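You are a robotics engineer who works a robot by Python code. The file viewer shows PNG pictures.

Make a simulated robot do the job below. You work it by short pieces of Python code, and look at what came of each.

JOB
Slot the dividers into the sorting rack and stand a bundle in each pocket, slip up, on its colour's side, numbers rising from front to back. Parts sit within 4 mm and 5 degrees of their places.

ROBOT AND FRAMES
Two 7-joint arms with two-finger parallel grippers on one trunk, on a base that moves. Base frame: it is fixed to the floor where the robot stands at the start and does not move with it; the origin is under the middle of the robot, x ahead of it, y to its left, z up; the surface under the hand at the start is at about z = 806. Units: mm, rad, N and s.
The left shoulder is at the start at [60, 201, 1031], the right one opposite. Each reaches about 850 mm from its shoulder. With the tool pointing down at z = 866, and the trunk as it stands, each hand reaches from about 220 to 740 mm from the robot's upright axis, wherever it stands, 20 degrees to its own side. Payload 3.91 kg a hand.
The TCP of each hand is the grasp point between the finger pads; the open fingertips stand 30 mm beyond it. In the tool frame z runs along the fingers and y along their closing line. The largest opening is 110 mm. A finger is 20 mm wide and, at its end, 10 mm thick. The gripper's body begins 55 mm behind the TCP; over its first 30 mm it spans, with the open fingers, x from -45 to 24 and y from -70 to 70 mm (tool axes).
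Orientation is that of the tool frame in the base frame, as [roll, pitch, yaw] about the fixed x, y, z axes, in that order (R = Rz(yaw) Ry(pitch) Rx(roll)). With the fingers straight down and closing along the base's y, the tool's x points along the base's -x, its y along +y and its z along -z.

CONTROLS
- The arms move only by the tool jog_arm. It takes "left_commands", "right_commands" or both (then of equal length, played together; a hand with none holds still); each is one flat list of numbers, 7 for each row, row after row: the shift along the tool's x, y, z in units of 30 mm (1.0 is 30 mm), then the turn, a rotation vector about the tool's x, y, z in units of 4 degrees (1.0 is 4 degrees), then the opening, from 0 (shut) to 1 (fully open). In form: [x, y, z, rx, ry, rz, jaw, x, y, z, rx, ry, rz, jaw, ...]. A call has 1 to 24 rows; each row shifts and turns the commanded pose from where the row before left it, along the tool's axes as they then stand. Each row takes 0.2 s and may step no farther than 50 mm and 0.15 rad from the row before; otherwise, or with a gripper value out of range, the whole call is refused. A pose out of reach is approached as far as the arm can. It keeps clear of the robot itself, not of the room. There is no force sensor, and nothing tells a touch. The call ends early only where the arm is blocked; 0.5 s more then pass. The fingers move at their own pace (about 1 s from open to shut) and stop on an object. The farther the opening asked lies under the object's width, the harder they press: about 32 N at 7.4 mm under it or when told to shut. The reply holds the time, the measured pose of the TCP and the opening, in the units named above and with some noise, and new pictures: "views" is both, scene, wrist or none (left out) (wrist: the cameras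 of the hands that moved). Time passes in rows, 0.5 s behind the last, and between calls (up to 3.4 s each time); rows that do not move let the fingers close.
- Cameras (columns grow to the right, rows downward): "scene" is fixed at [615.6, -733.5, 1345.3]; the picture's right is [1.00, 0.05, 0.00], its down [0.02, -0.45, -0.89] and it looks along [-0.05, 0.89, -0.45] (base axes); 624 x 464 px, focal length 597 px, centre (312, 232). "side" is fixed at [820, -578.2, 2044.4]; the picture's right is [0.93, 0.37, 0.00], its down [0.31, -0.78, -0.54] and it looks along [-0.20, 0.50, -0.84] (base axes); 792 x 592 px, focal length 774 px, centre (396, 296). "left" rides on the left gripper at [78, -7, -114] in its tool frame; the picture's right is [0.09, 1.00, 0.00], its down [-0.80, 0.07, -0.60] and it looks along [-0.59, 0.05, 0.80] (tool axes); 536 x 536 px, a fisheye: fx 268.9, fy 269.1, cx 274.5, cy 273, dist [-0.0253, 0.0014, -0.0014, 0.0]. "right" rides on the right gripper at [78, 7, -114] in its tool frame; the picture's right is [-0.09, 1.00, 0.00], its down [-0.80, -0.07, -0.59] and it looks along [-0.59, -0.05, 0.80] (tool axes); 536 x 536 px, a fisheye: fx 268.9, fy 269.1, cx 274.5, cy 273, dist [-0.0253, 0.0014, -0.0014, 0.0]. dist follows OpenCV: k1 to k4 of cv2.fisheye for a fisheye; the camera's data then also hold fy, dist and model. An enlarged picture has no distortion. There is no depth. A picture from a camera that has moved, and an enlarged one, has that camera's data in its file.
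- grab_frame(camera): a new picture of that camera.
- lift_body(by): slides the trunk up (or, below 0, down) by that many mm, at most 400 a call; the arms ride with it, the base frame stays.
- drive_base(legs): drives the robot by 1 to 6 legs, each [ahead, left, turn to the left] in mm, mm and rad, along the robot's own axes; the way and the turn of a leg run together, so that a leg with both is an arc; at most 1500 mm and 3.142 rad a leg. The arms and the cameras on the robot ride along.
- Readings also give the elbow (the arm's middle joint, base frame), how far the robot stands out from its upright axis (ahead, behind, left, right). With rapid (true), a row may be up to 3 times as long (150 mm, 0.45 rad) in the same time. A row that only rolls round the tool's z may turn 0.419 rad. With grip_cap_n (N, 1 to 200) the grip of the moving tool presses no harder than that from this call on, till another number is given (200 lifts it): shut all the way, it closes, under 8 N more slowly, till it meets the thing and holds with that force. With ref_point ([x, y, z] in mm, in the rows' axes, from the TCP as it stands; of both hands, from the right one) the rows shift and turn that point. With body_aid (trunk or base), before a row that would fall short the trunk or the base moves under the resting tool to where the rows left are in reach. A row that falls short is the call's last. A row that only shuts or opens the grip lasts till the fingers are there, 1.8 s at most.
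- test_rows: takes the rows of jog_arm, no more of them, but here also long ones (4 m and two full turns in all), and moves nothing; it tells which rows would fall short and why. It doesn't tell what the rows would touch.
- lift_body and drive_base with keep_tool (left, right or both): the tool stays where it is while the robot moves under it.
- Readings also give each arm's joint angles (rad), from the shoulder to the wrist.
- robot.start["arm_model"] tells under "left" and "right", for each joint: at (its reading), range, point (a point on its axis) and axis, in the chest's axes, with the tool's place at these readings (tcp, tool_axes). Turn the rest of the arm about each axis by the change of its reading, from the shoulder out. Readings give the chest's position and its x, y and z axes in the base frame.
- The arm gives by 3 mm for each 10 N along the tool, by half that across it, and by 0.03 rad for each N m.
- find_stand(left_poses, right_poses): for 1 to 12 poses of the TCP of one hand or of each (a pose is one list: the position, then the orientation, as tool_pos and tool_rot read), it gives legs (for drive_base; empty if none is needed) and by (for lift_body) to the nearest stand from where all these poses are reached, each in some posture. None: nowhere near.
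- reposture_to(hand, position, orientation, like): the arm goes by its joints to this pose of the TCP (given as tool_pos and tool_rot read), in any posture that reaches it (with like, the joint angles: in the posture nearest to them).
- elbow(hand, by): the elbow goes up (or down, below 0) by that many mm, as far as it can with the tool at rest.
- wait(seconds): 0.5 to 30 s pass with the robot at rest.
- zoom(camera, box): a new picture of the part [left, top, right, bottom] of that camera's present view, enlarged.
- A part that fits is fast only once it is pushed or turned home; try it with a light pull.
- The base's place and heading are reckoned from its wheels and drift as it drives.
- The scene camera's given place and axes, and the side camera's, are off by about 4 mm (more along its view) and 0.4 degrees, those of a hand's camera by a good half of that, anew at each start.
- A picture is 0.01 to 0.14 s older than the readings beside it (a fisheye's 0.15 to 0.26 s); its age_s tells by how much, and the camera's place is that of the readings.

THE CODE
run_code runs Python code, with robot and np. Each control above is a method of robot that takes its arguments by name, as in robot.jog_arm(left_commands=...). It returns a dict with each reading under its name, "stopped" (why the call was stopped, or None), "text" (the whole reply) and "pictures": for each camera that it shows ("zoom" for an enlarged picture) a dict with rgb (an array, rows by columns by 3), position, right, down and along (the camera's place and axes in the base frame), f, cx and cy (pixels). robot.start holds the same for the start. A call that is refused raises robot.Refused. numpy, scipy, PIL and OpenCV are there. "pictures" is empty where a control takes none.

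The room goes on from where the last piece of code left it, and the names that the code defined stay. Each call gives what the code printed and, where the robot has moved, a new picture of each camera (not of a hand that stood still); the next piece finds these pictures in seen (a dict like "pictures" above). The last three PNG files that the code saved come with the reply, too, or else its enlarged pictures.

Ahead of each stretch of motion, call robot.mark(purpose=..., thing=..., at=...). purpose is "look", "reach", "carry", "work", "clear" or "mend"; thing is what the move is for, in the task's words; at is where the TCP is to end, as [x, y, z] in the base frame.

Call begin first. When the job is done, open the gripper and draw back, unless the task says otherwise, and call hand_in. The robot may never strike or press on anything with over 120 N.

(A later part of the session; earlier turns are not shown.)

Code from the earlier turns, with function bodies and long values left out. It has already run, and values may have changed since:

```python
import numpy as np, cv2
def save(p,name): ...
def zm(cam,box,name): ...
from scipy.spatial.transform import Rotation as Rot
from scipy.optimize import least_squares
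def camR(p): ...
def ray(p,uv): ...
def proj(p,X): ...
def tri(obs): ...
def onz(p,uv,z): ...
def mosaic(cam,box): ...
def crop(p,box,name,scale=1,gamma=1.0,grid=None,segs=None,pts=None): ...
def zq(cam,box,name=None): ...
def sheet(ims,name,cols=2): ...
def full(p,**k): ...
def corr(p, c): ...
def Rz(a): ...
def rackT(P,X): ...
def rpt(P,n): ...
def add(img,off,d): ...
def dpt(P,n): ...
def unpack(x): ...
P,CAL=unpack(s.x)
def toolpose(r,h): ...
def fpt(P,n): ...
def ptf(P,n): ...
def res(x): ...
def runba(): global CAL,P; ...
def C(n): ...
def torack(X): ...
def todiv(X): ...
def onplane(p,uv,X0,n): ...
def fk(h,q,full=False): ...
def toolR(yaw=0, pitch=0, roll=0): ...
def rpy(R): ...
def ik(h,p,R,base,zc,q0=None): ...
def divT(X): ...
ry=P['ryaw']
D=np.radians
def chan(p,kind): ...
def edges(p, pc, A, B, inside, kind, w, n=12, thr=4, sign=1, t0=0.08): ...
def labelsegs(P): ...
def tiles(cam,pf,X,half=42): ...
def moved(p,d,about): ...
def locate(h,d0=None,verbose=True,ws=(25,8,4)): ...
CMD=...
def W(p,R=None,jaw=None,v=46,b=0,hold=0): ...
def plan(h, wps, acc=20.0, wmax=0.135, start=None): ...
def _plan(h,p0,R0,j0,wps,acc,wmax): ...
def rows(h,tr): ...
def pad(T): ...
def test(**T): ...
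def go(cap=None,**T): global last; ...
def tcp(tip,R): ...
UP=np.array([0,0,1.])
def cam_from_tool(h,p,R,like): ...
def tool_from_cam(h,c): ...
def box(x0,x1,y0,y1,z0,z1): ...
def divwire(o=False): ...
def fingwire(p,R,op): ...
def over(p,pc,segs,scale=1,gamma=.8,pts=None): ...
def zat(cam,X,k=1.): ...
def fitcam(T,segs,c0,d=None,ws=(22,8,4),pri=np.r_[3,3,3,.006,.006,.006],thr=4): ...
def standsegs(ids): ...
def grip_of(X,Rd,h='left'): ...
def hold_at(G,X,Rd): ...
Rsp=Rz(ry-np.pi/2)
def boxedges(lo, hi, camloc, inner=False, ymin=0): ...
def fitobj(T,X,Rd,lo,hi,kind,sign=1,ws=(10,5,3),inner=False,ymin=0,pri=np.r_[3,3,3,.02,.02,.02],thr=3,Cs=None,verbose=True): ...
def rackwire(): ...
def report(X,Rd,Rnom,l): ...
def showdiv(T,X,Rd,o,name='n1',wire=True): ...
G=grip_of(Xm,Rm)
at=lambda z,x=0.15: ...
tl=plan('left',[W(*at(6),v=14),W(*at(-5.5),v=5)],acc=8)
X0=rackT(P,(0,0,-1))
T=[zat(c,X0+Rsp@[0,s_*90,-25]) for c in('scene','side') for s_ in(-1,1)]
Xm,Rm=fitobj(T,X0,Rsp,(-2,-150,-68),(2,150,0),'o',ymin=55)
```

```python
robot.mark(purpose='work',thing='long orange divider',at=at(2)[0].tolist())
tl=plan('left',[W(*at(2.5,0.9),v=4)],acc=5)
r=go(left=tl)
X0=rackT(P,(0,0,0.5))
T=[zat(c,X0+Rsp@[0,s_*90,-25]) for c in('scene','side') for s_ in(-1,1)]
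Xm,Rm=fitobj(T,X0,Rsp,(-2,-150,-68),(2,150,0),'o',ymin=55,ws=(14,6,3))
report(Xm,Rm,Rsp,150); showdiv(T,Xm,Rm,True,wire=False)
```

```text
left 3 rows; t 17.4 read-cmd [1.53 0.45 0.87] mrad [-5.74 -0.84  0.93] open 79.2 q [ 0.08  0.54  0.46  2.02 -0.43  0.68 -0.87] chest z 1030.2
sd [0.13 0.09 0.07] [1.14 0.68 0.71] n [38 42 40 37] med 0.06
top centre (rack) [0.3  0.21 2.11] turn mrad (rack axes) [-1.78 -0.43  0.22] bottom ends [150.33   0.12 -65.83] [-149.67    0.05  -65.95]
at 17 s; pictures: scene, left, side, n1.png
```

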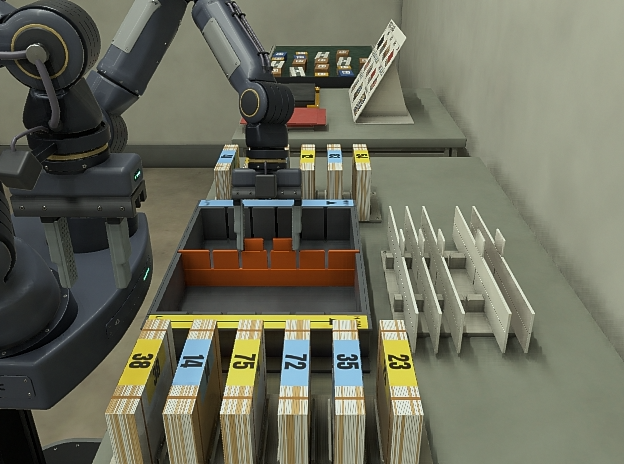

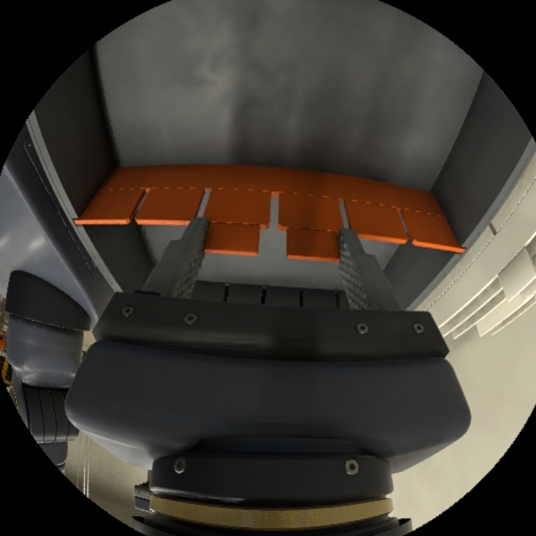

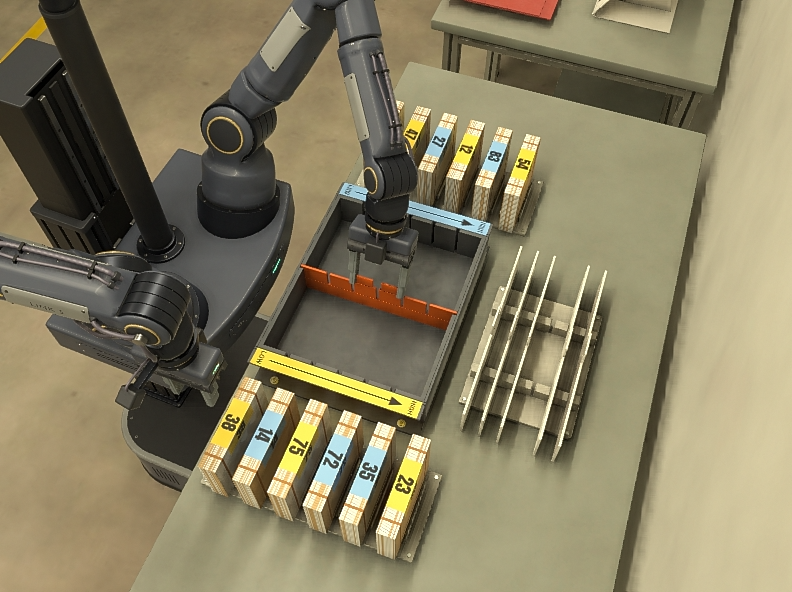

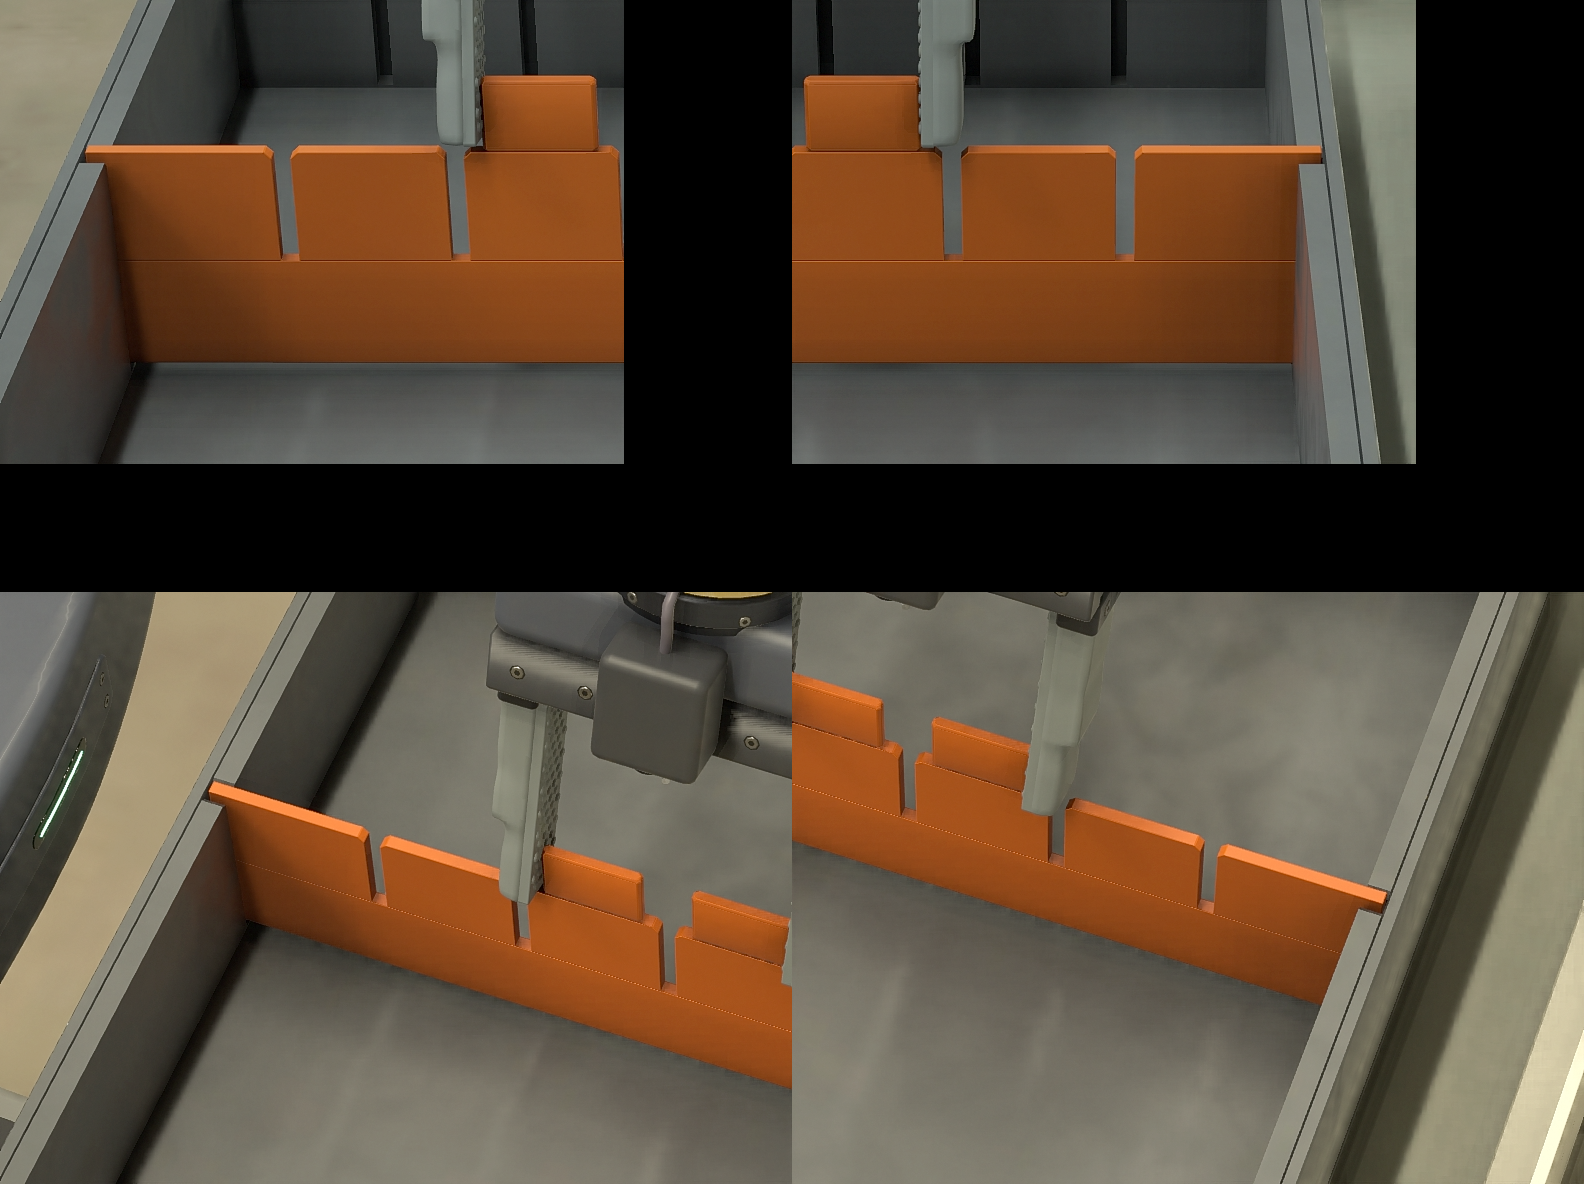

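```python
robot.mark(purpose='work',thing='long orange divider',at=at(-1)[0].tolist())
tl=plan('left',[W(*at(-11,1.2),v=4,hold=1)],acc=5)
r=go(left=tl)
def spine(z,show=False):
    X0=rackT(P,(0,0,z))
    T=[zat(c,X0+Rsp@[0,s_*90,-25]) for c in('scene','side') for s_ in(-1,1)]
    Xm,Rm=fitobj(T,X0,Rsp,(-2,-150,-68),(2,150,0),'o',ymin=55,ws=(14,6,3))
    report(Xm,Rm,Rsp,150); showdiv(T[:2],Xm,Rm,True,wire=False)
spine(-1)
tl=plan('left',[W(*at(1.8,0.8),v=6)],acc=6)
r=go(left=tl); spine(0)
```

```text
left 6 rows; t 18.7 read-cmd [ 2.53  1.94 10.47] mrad [-9.77 -0.01 -0.38] open 79.2 q [ 0.09  0.55  0.45  2.02 -0.43  0.67 -0.88] chest z 1030.3
sd [0.16 0.09 0.07] [1.14 0.68 0.72] n [38 40 38 36] med 0.06
top centre (rack) [ 0.86  0.32 -0.93] turn mrad (rack axes) [-5.57 -0.65 -0.94] bottom ends [150.9   -0.2  -68.83] [-149.1     0.08  -69.03]
left 4 rows; t 20.1 read-cmd [ 2.43  2.26 -1.03] mrad [-6.8   1.03  0.31] open 79.2 q [ 0.08  0.54  0.46  2.02 -0.43  0.67 -0.88] chest z 1031.1
sd [0.16 0.09 0.07] [1.14 0.68 0.72] n [37 40 39 37] med 0.07
top centre (rack) [0.92 0.4  1.65] turn mrad (rack axes) [-1.97  0.1  -0.32] bottom ends [150.91   0.21 -66.37] [-149.09    0.31  -66.34]
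at 20 s; pictures: scene, side, n1.png
```

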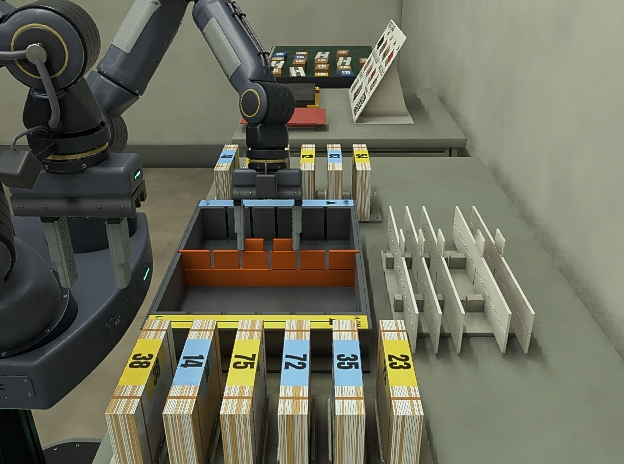

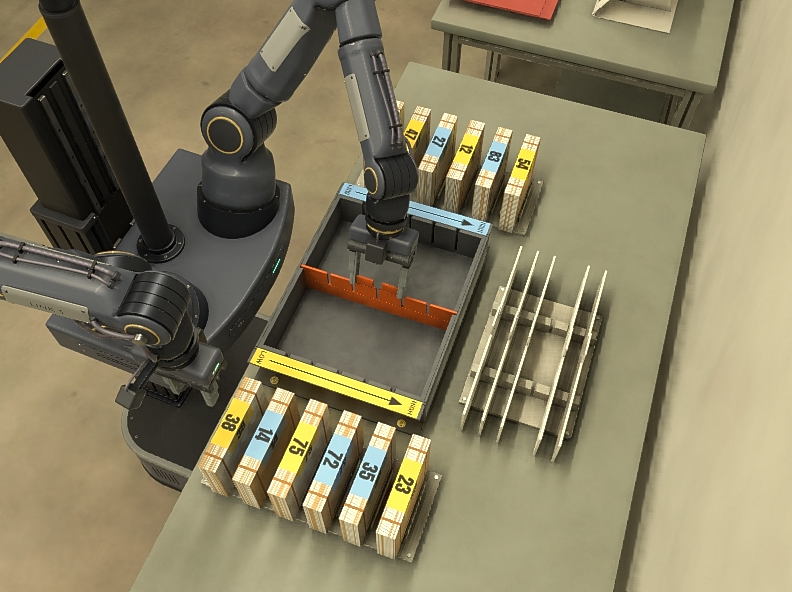

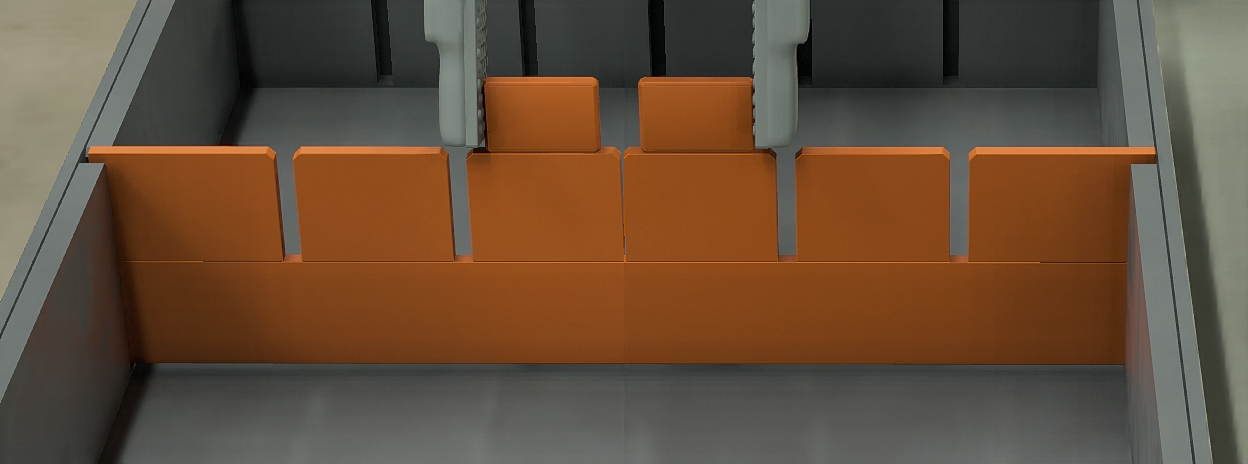

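```python
robot.mark(purpose='carry',thing='long orange divider',at=at(-1)[0].tolist())
r=go(left=plan('left',[W(*at(-1.8,0.0),v=4)],acc=5))
robot.mark(purpose='clear',thing='long orange divider',at=CMD['left'][0].tolist())
r=go(left=plan('left',[W(CMD['left'][0],hold=[92,92])]))
def wgrasp(i,pd):
    a=D(pd); R=toolR(ry,a); zt=9.5*np.sin(a)+2.6
    return tcp(divT(((i-2.5)*32+(17-zt)*np.tan(a),0,zt)),R),R
g5,R5=wgrasp(5,33); p0=CMD['left'][0].copy()
tl=plan('left',[W(p0+65*UP,b=30),W(g5+70*UP,R5,58,b=35),W(g5,v=20)])
test(left=tl)
robot.mark(purpose='reach',thing='white divider',at=g5.tolist())
r=go(left=tl)
X0=rackT(P,(0,0,-1))
T=[zat(c,X0+Rsp@[0,s_*90,-25]) for c in('scene','side') for s_ in(-1,1)]
Xm,Rm=fitobj(T,X0,Rsp,(-2,-150,-68),(2,150,0),'o',ymin=55); report(Xm,Rm,Rsp,150)
pf=robot.grab_frame(camera='left')['pictures']['left']; pf['cam']='left'
A=[zq('left',b) for b in([215,180,335,300],)]+[zat('scene',g5+20*R5[:,2])]
sheet([full(p,gamma=.9) for p in A],'m1',2)
```

```text
left 2 rows; t 20.7 read-cmd [3.13 1.78 1.07] mrad [-5.77  0.12 -1.38] open 79.2 q [ 0.08  0.55  0.45  2.02 -0.43  0.67 -0.88] chest z 1031.2
left 2 rows; t 21.7 read-cmd [ 1.93  1.98 -0.83] mrad [-4.83  2.05 -1.99] open 92.3 q [ 0.08  0.55  0.45  2.02 -0.44  0.66 -0.87] chest z 1031.1
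20 rows: every row is in reach
left 20 rows; t 26.3 read-cmd [ 1.54 -0.22  1.38] mrad [-4.69 -0.2   0.04] open 58.0 q [-0.29  1.22 -0.14  0.73 -0.49  0.75  0.5 ] chest z 1030.3
sd [0.18 0.09 0.07] [1.13 0.68 0.72] n [37 41 39 36] med 0.05
top centre (rack) [-0.01  0.2  -0.85] turn mrad (rack axes) [ 1.13 -0.47 -1.14] bottom ends [150.02   0.1  -68.78] [-149.98    0.44  -68.92]
at 26 s; pictures: scene, left, side, m1.png
```

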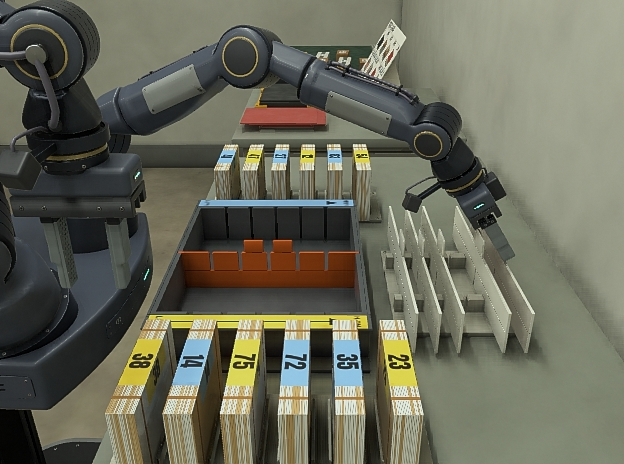

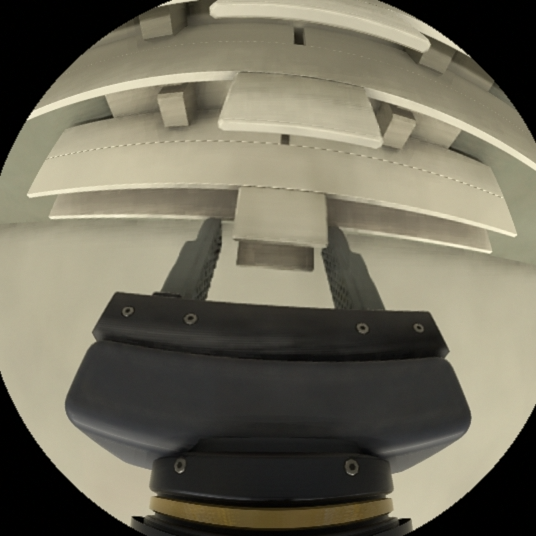

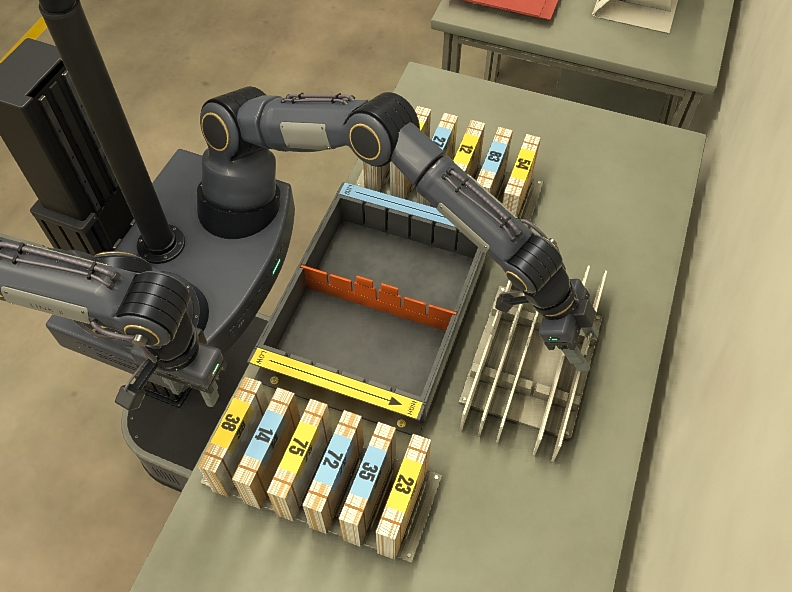

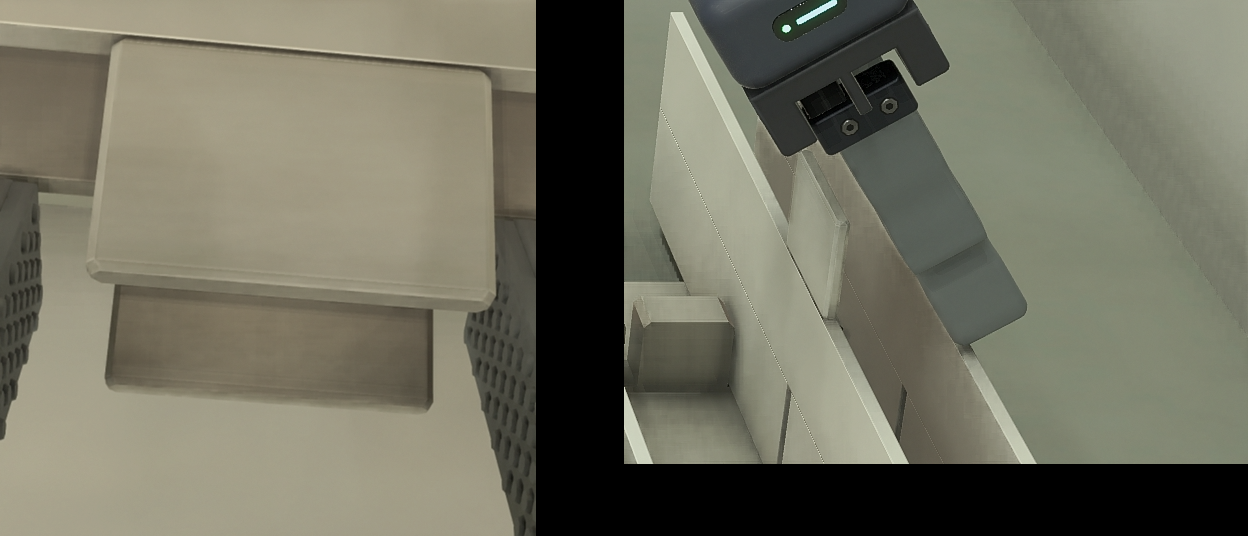

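```python
Rr=Rz(ry)
def carry_white(i,k,g):
    global G
    G=grip_of(divT(((i-2.5)*32,0,0)),Rz(P['dyaw']))
    pH,RH=hold_at(G,rackT(P,(48*k,0,80)),Rr)
    wp=[W(g,hold=[46,34,34,34]),W(g+32*UP,v=22),W(g+135*UP,b=28),W(pH+(30 if k>=1 else 45)*UP,RH,b=22),W(pH,v=20)]
    tl=plan('left',wp); test(left=tl)
    robot.mark(purpose='carry',thing='white divider',at=(pH-81*UP).tolist())
    return go(left=tl)
def white(k,z,wire=True,ws=(10,5,3)):
    X0=rackT(P,(48*k,0,z))
    T=[zat(c,X0+Rr@[0,s_*140,-38]) for c in('scene','side') for s_ in(-1,1)]
    Xm,Rm=fitobj(T,X0,Rr,(-2,-181,-68),(2,181,0),'l',sign=0,ymin=50,inner=True,ws=ws)
    report(Xm,Rm,Rr,181); showdiv(T,Xm,Rm,False,wire=wire); return Xm,Rm,T
r=carry_white(5,2,g5)
Xm,Rm,T=white(2,80)
```

```text
18 rows: every row is in reach
left 18 rows; t 30.8 read-cmd [2.26 2.53 0.08] mrad [-5.63  2.77 -0.18] open 43.1 q [-0.85  0.48 -0.39  1.96 -0.86  0.53  1.18] chest z 1031.5
sd [0.03 0.15 0.15] [0.89 0.56 0.16] n [ 82  65 101  90] med 0.13
top centre (rack) [96.2   0.16 79.95] turn mrad (rack axes) [-0.25  1.3   0.97] bottom ends [ 95.94 181.14  11.9 ] [  96.29 -180.86   11.99]
at 31 s; pictures: scene, left, side, n1.png
```

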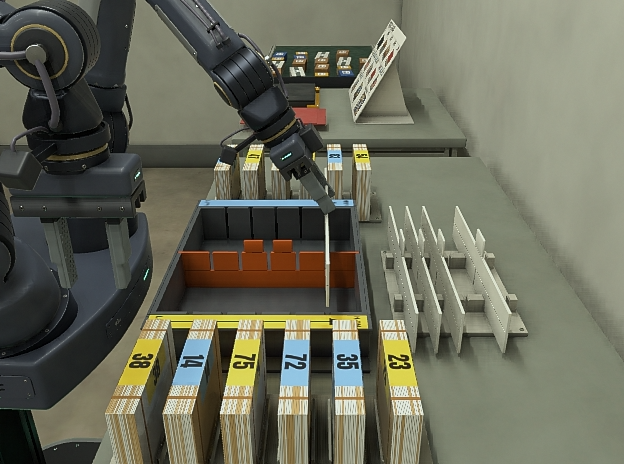

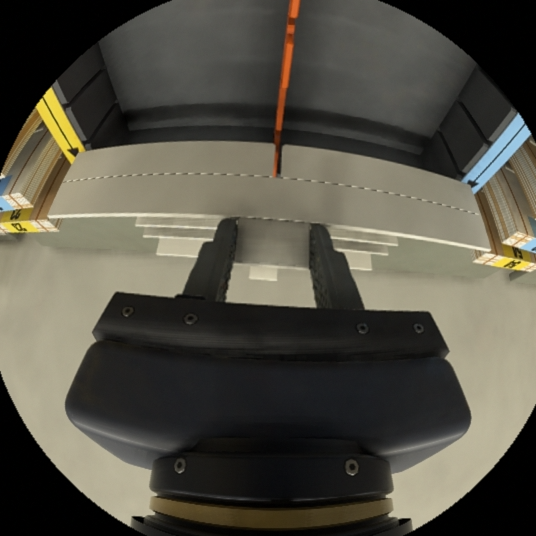

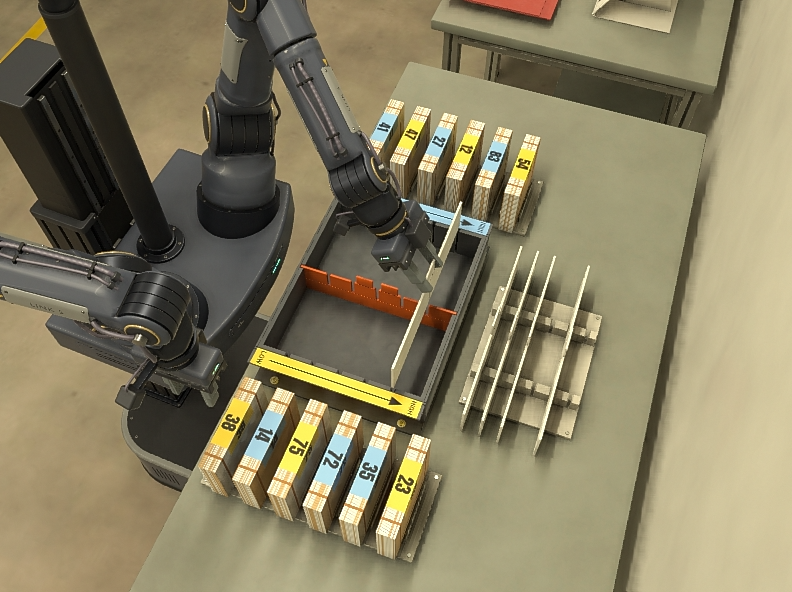

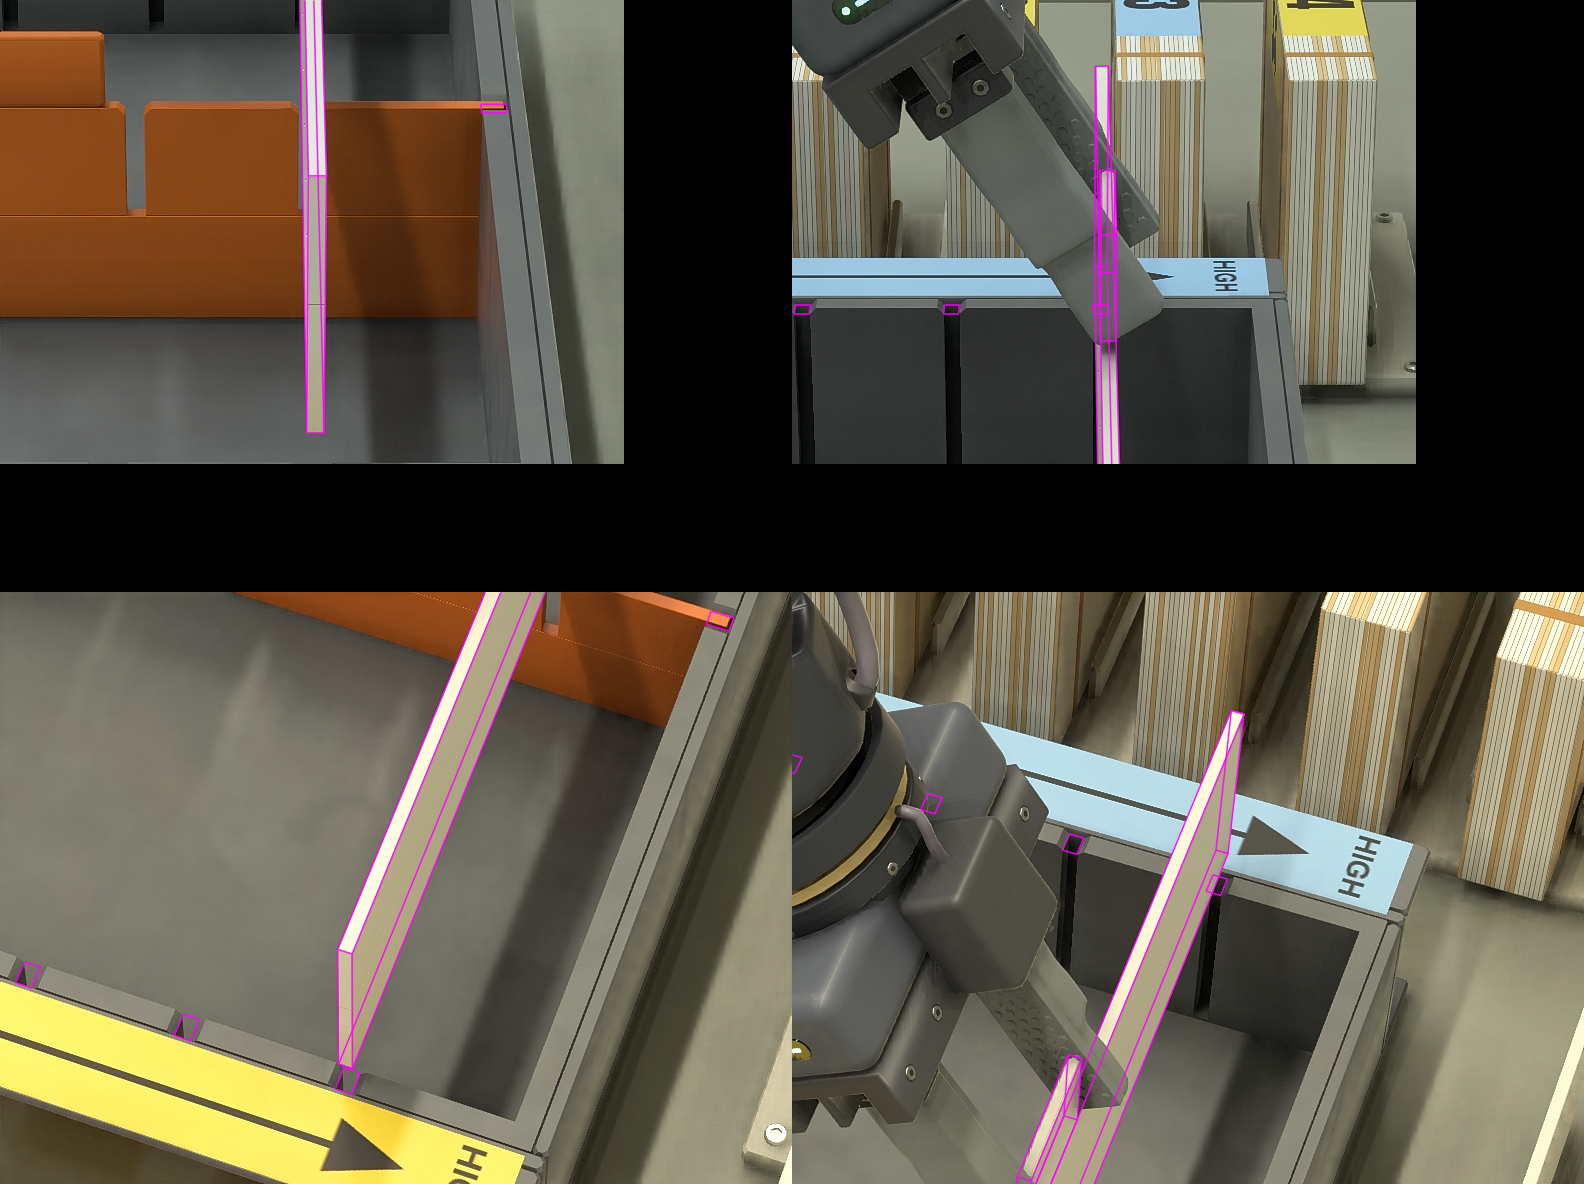

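```python
def lag(r,h='left'): return (toolpose(r,h)[0]-CMD[h][0])[2]
def insert_white(k,Xm,Rm,stops=(60,26)):
    global G
    G=grip_of(Xm,Rm); at=lambda z:hold_at(G,rackT(P,(48*k,0.1,z)),Rr)
    robot.mark(purpose='carry',thing='white divider',at=at(-1)[0].tolist())
    seq=[(72,5),(60,4),(39,10),(26,5),(5,11),(-3.5,5)]; wp=[]
    for z,v in seq:
        wp.append(W(*at(z),v=v))
        if z in stops or z==seq[-1][0]:
            r=go(left=plan('left',wp,acc=6)); wp=[]
            if r['stopped'] or (z>0 and lag(r)>3.2): print('CAUGHT at',z); return False
    return True
ok=insert_white(2,Xm,Rm)
Xm,Rm,T=white(2,-1,wire=False)
```

```text
left 6 rows; t 32.2 read-cmd [ 2.8   0.6  -0.56] mrad [-3.37  3.15  0.41] open 43.1 q [-0.87  0.53 -0.43  1.98 -0.9   0.46  1.24] chest z 1031.5
left 7 rows; t 33.9 read-cmd [ 2.7   0.4  -0.36] mrad [-3.37  3.15  2.41] open 43.1 q [-0.9   0.63 -0.51  2.02 -0.98  0.34  1.36] chest z 1031.5
left 6 rows; t 35.2 read-cmd [1.   1.   2.94] mrad [-3.13 -3.84  0.4 ] open 43.1 q [-0.96  0.73 -0.61  2.04 -1.04  0.21  1.48] chest z 1032.2
sd [0.04 0.43 0.23] [0.89 0.84 0.19] n [36 64 74 89] med 0.1
top centre (rack) [95.68 -1.54 -0.21] turn mrad (rack axes) [-0.66 -2.62 -0.41] bottom ends [ 95.93 179.41 -68.33] [  95.78 -182.59  -68.09]
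at 35 s; pictures: scene, left, side, n1.png
```

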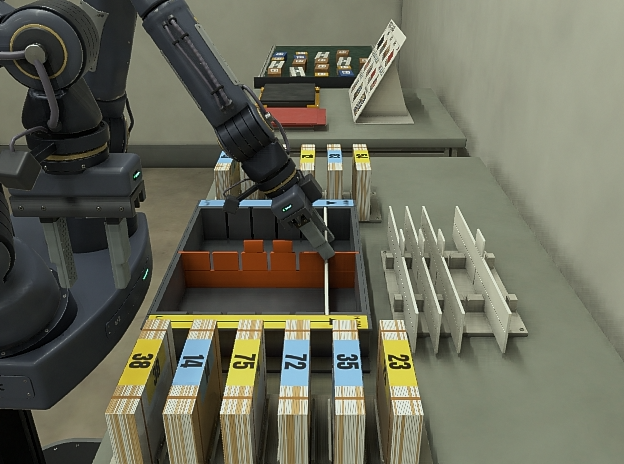

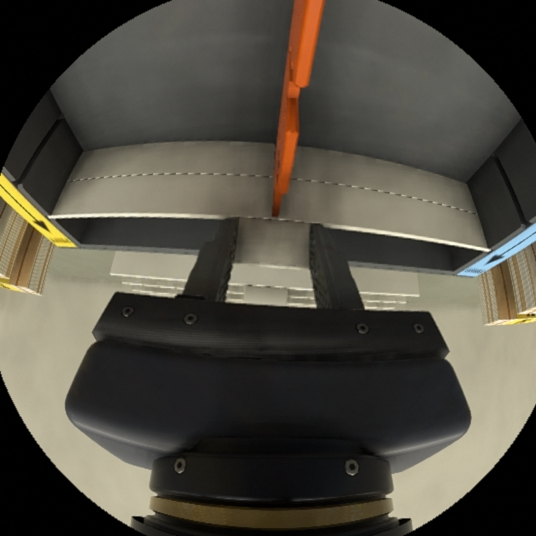

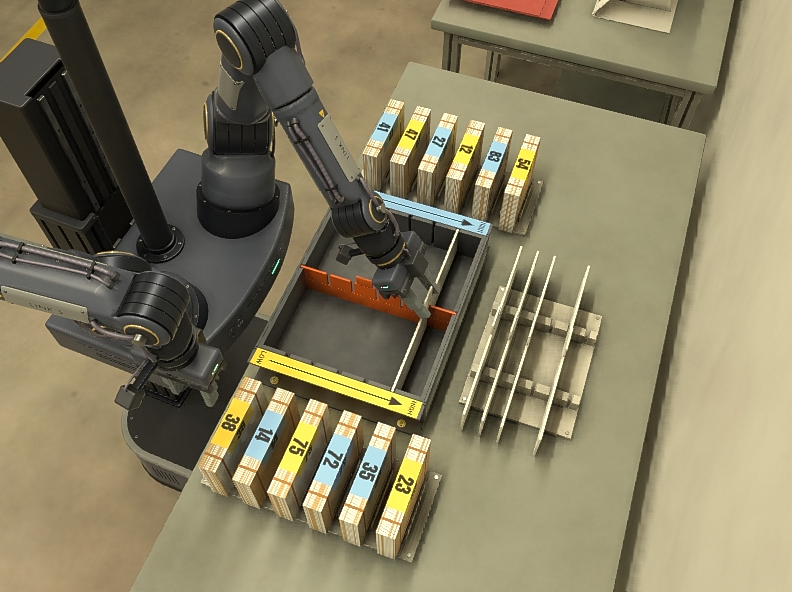

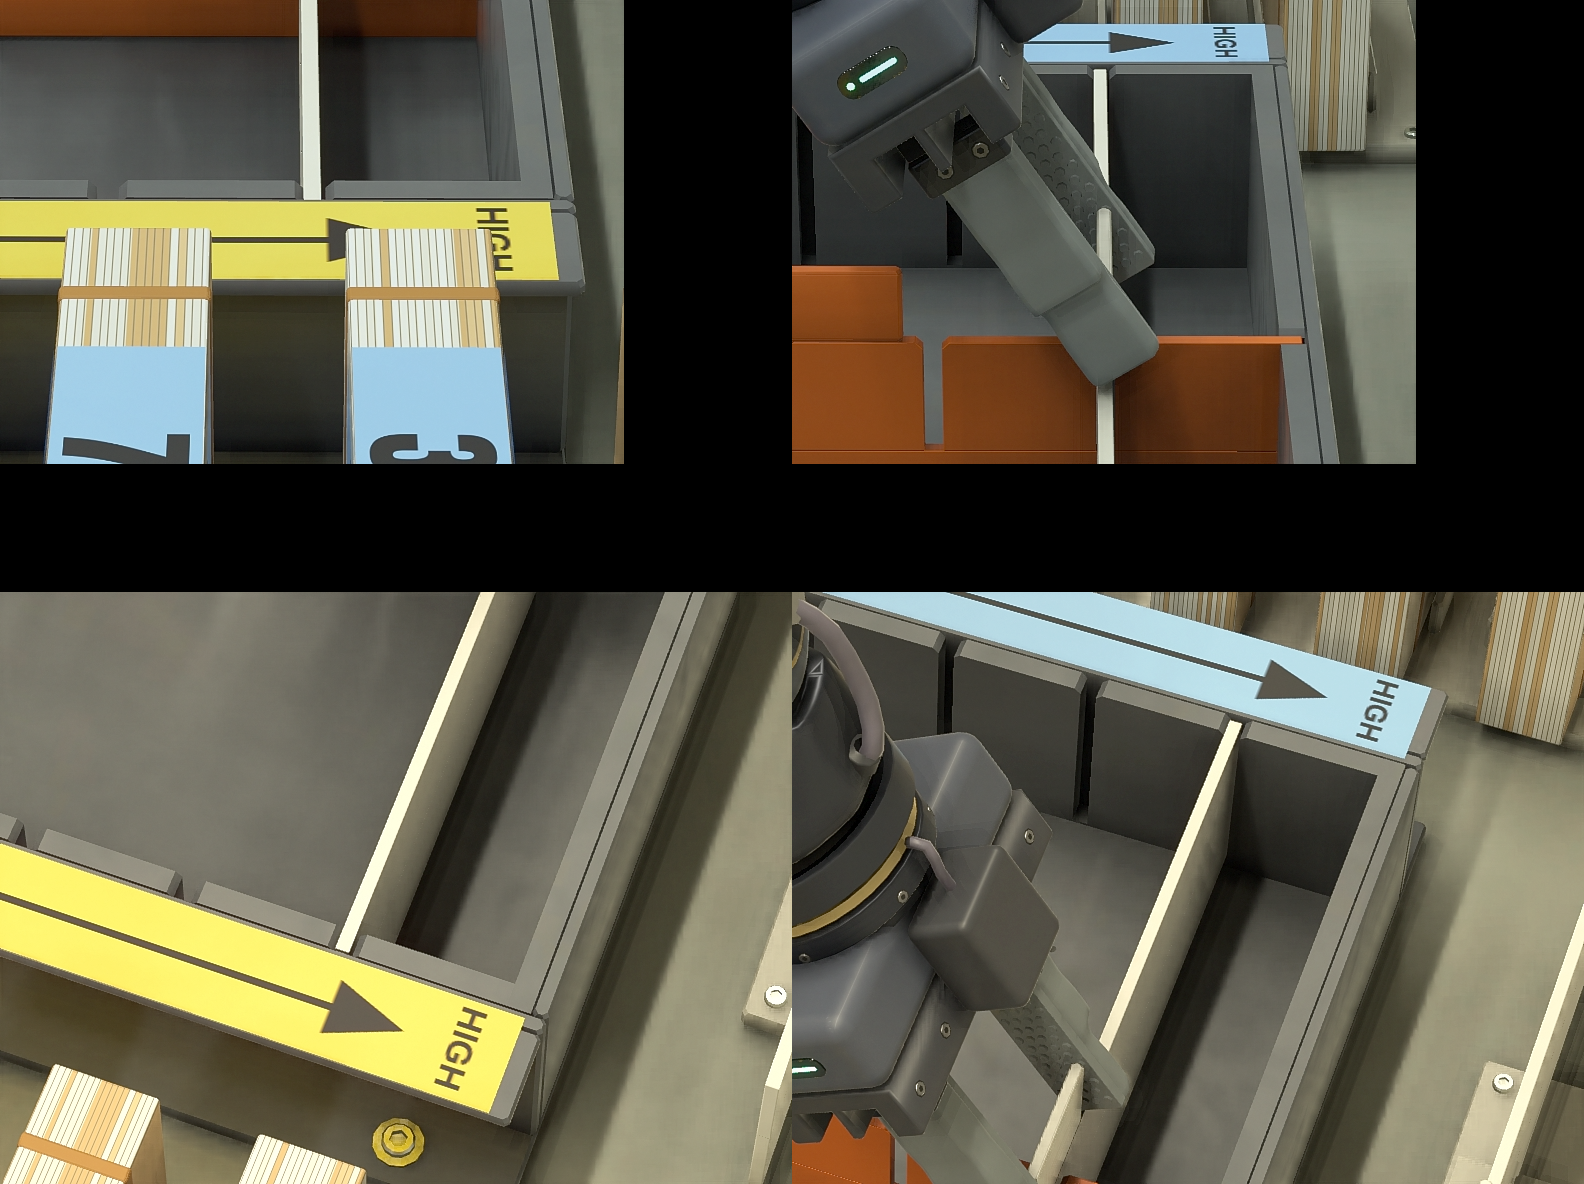

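```python
def release_white():
    p0=CMD['left'][0].copy()
    robot.mark(purpose='clear',thing='white divider',at=(p0+2*UP).tolist())
    return go(left=plan('left',[W(p0+2*UP,v=5,hold=[57,57])]))
def reach_white(i,pd):
    g,R=wgrasp(i,pd); p0=CMD['left'][0].copy()
    tl=plan('left',[W(p0+62*UP,b=30),W(g+62*UP,R,58,b=30),W(g,v=20)]); test(left=tl)
    robot.mark(purpose='reach',thing='white divider',at=g.tolist())
    r=go(left=tl); assert not r['stopped'] and np.linalg.norm(toolpose(r,'left')[0]-CMD['left'][0]-[2.3,1.3,0.3])<4
    return g
g,R=wgrasp(4,26); print(ik('left',g+135*UP,R,(110,70,0),1031))
release_white(); g=reach_white(4,26)
r=carry_white(4,1,g)
Xm,Rm,T=white(1,80)
```

```text
(array([-0.33,  1.12, -0.01,  0.47, -0.48,  1.23,  0.37]), np.float64(0.005356146488546196))
left 3 rows; t 36.3 read-cmd [ 3.1   0.6  -1.36] mrad [-2.33 -2.82  0.94] open 57.3 q [-0.96  0.74 -0.62  2.04 -1.04  0.21  1.48] chest z 1029.7
12 rows: every row is in reach
left 12 rows; t 39.1 read-cmd [ 1.53  0.86 -0.91] mrad [-0.53 -0.23 -0.17] open 57.3 q [-0.28  1.17 -0.07  0.79 -0.5   0.87  0.49] chest z 1030.3
18 rows: every row is in reach
left 18 rows; t 43.7 read-cmd [3.04 1.72 1.88] mrad [-3.22 -0.32  1.82] open 43.1 q [-0.73  0.39 -0.17  2.01 -0.79  0.69  1.14] chest z 1031.7
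sd [0.04 0.17 0.18] [0.93 0.56 0.19] n [ 84  76 100  90] med 0.15
top centre (rack) [50.06  0.43 82.85] turn mrad (rack axes) [-0.31 -5.29 -0.62] bottom ends [ 50.53 181.41  14.8 ] [  50.31 -180.59   14.91]
at 44 s; pictures: scene, left, side, n1.png
```

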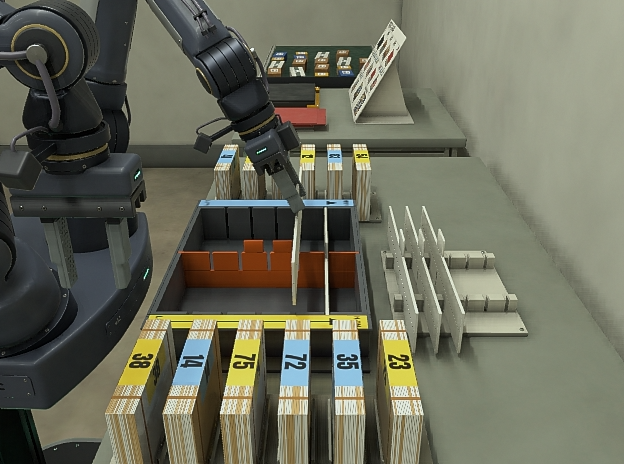

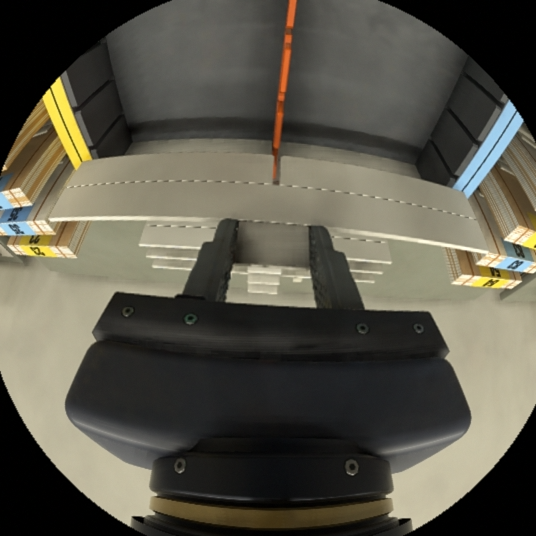

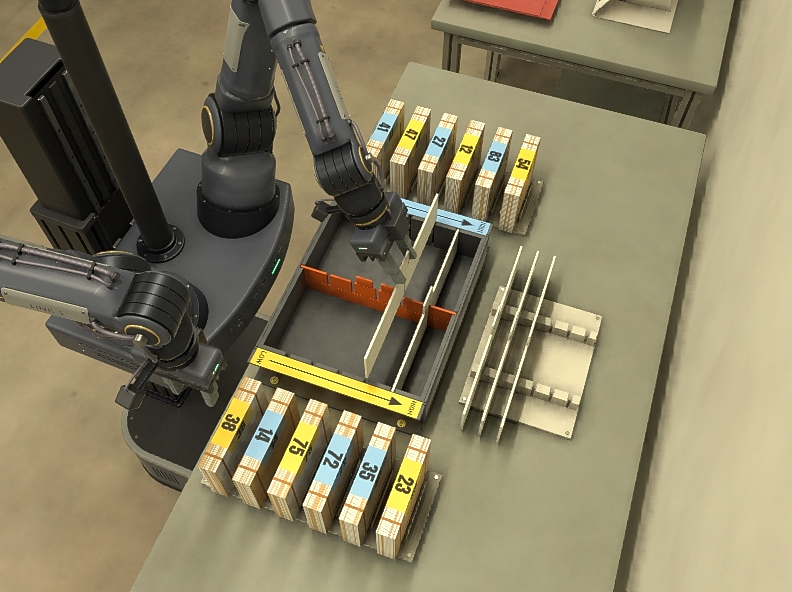

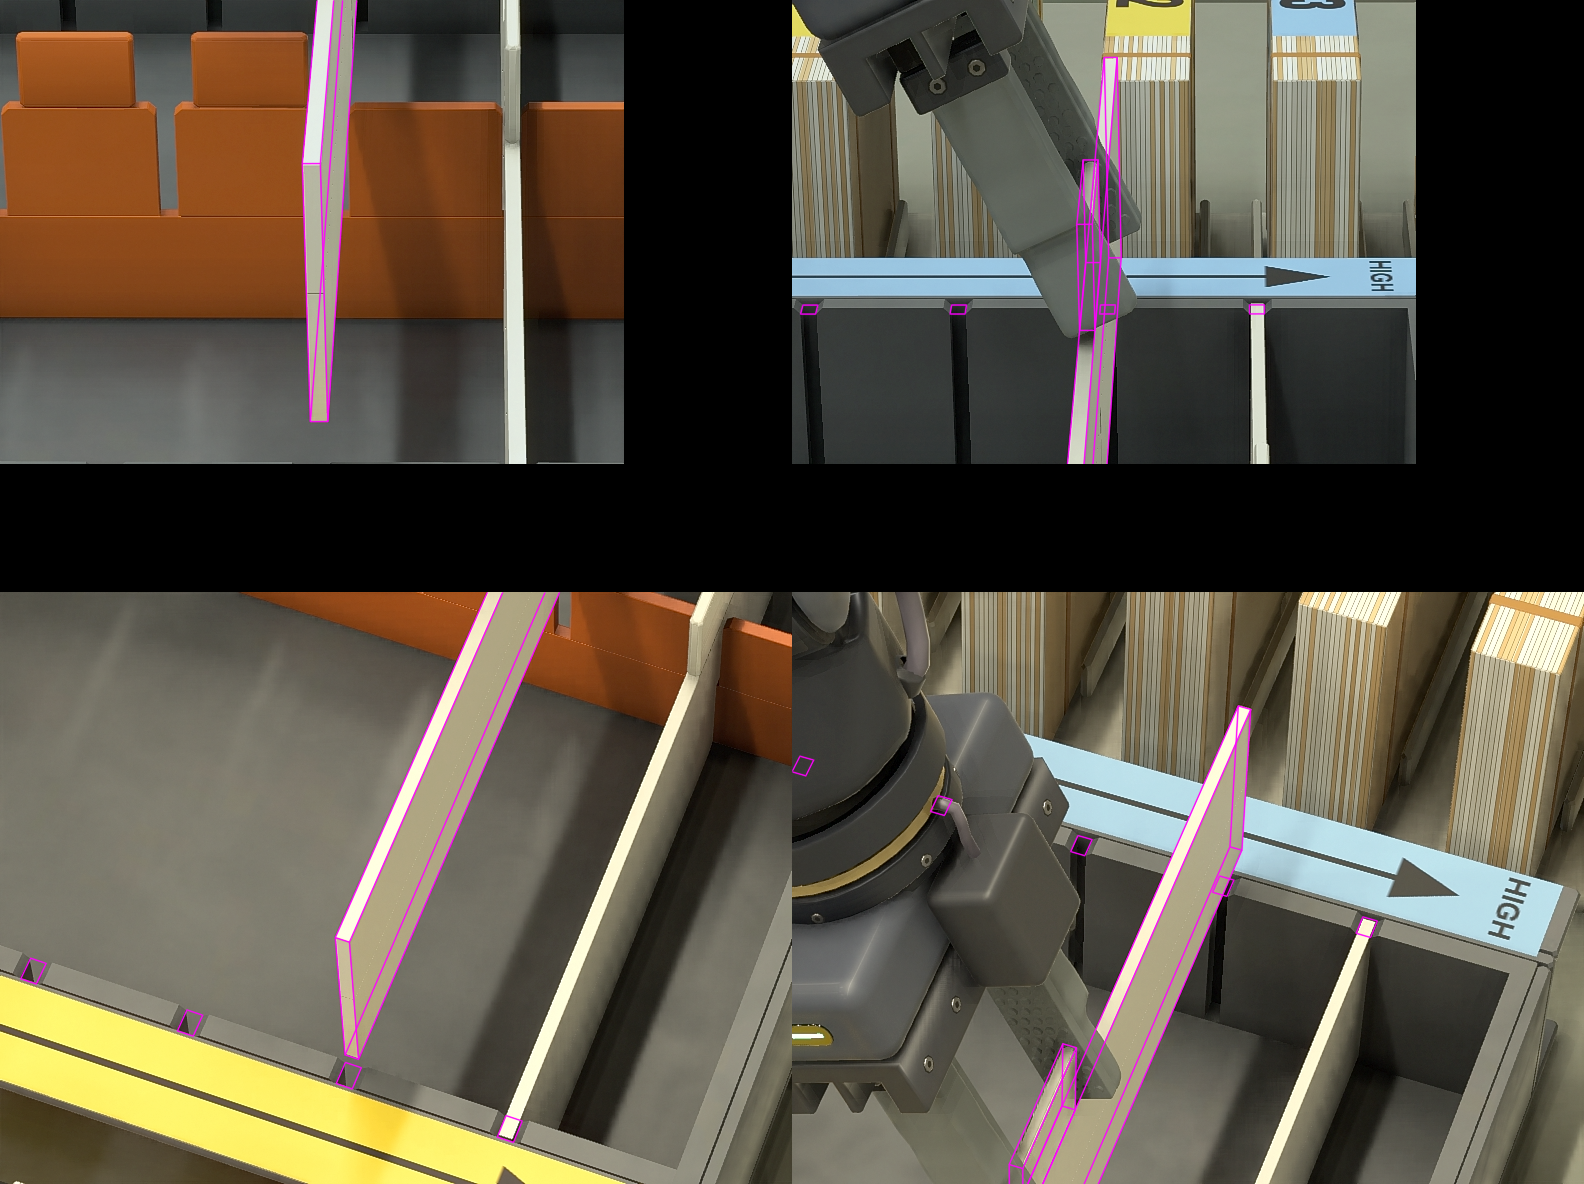

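```python
Xm,Rm,T=white(1,82)
print(robot.grab_frame(camera='left')['pictures']['left']['position'],seen['left']['position'])
```

```text
sd [0.04 0.16 0.18] [0.96 0.57 0.19] n [ 84  84 101  89] med 0.16
top centre (rack) [50.04  0.45 82.79] turn mrad (rack axes) [-0.56 -5.39 -0.57] bottom ends [ 50.51 181.41  14.69] [  50.31 -180.59   14.89]
[ 424.4  114.2 1056.8] [ 424.4  114.2 1056.8]
at 44 s; pictures: n1.png
```

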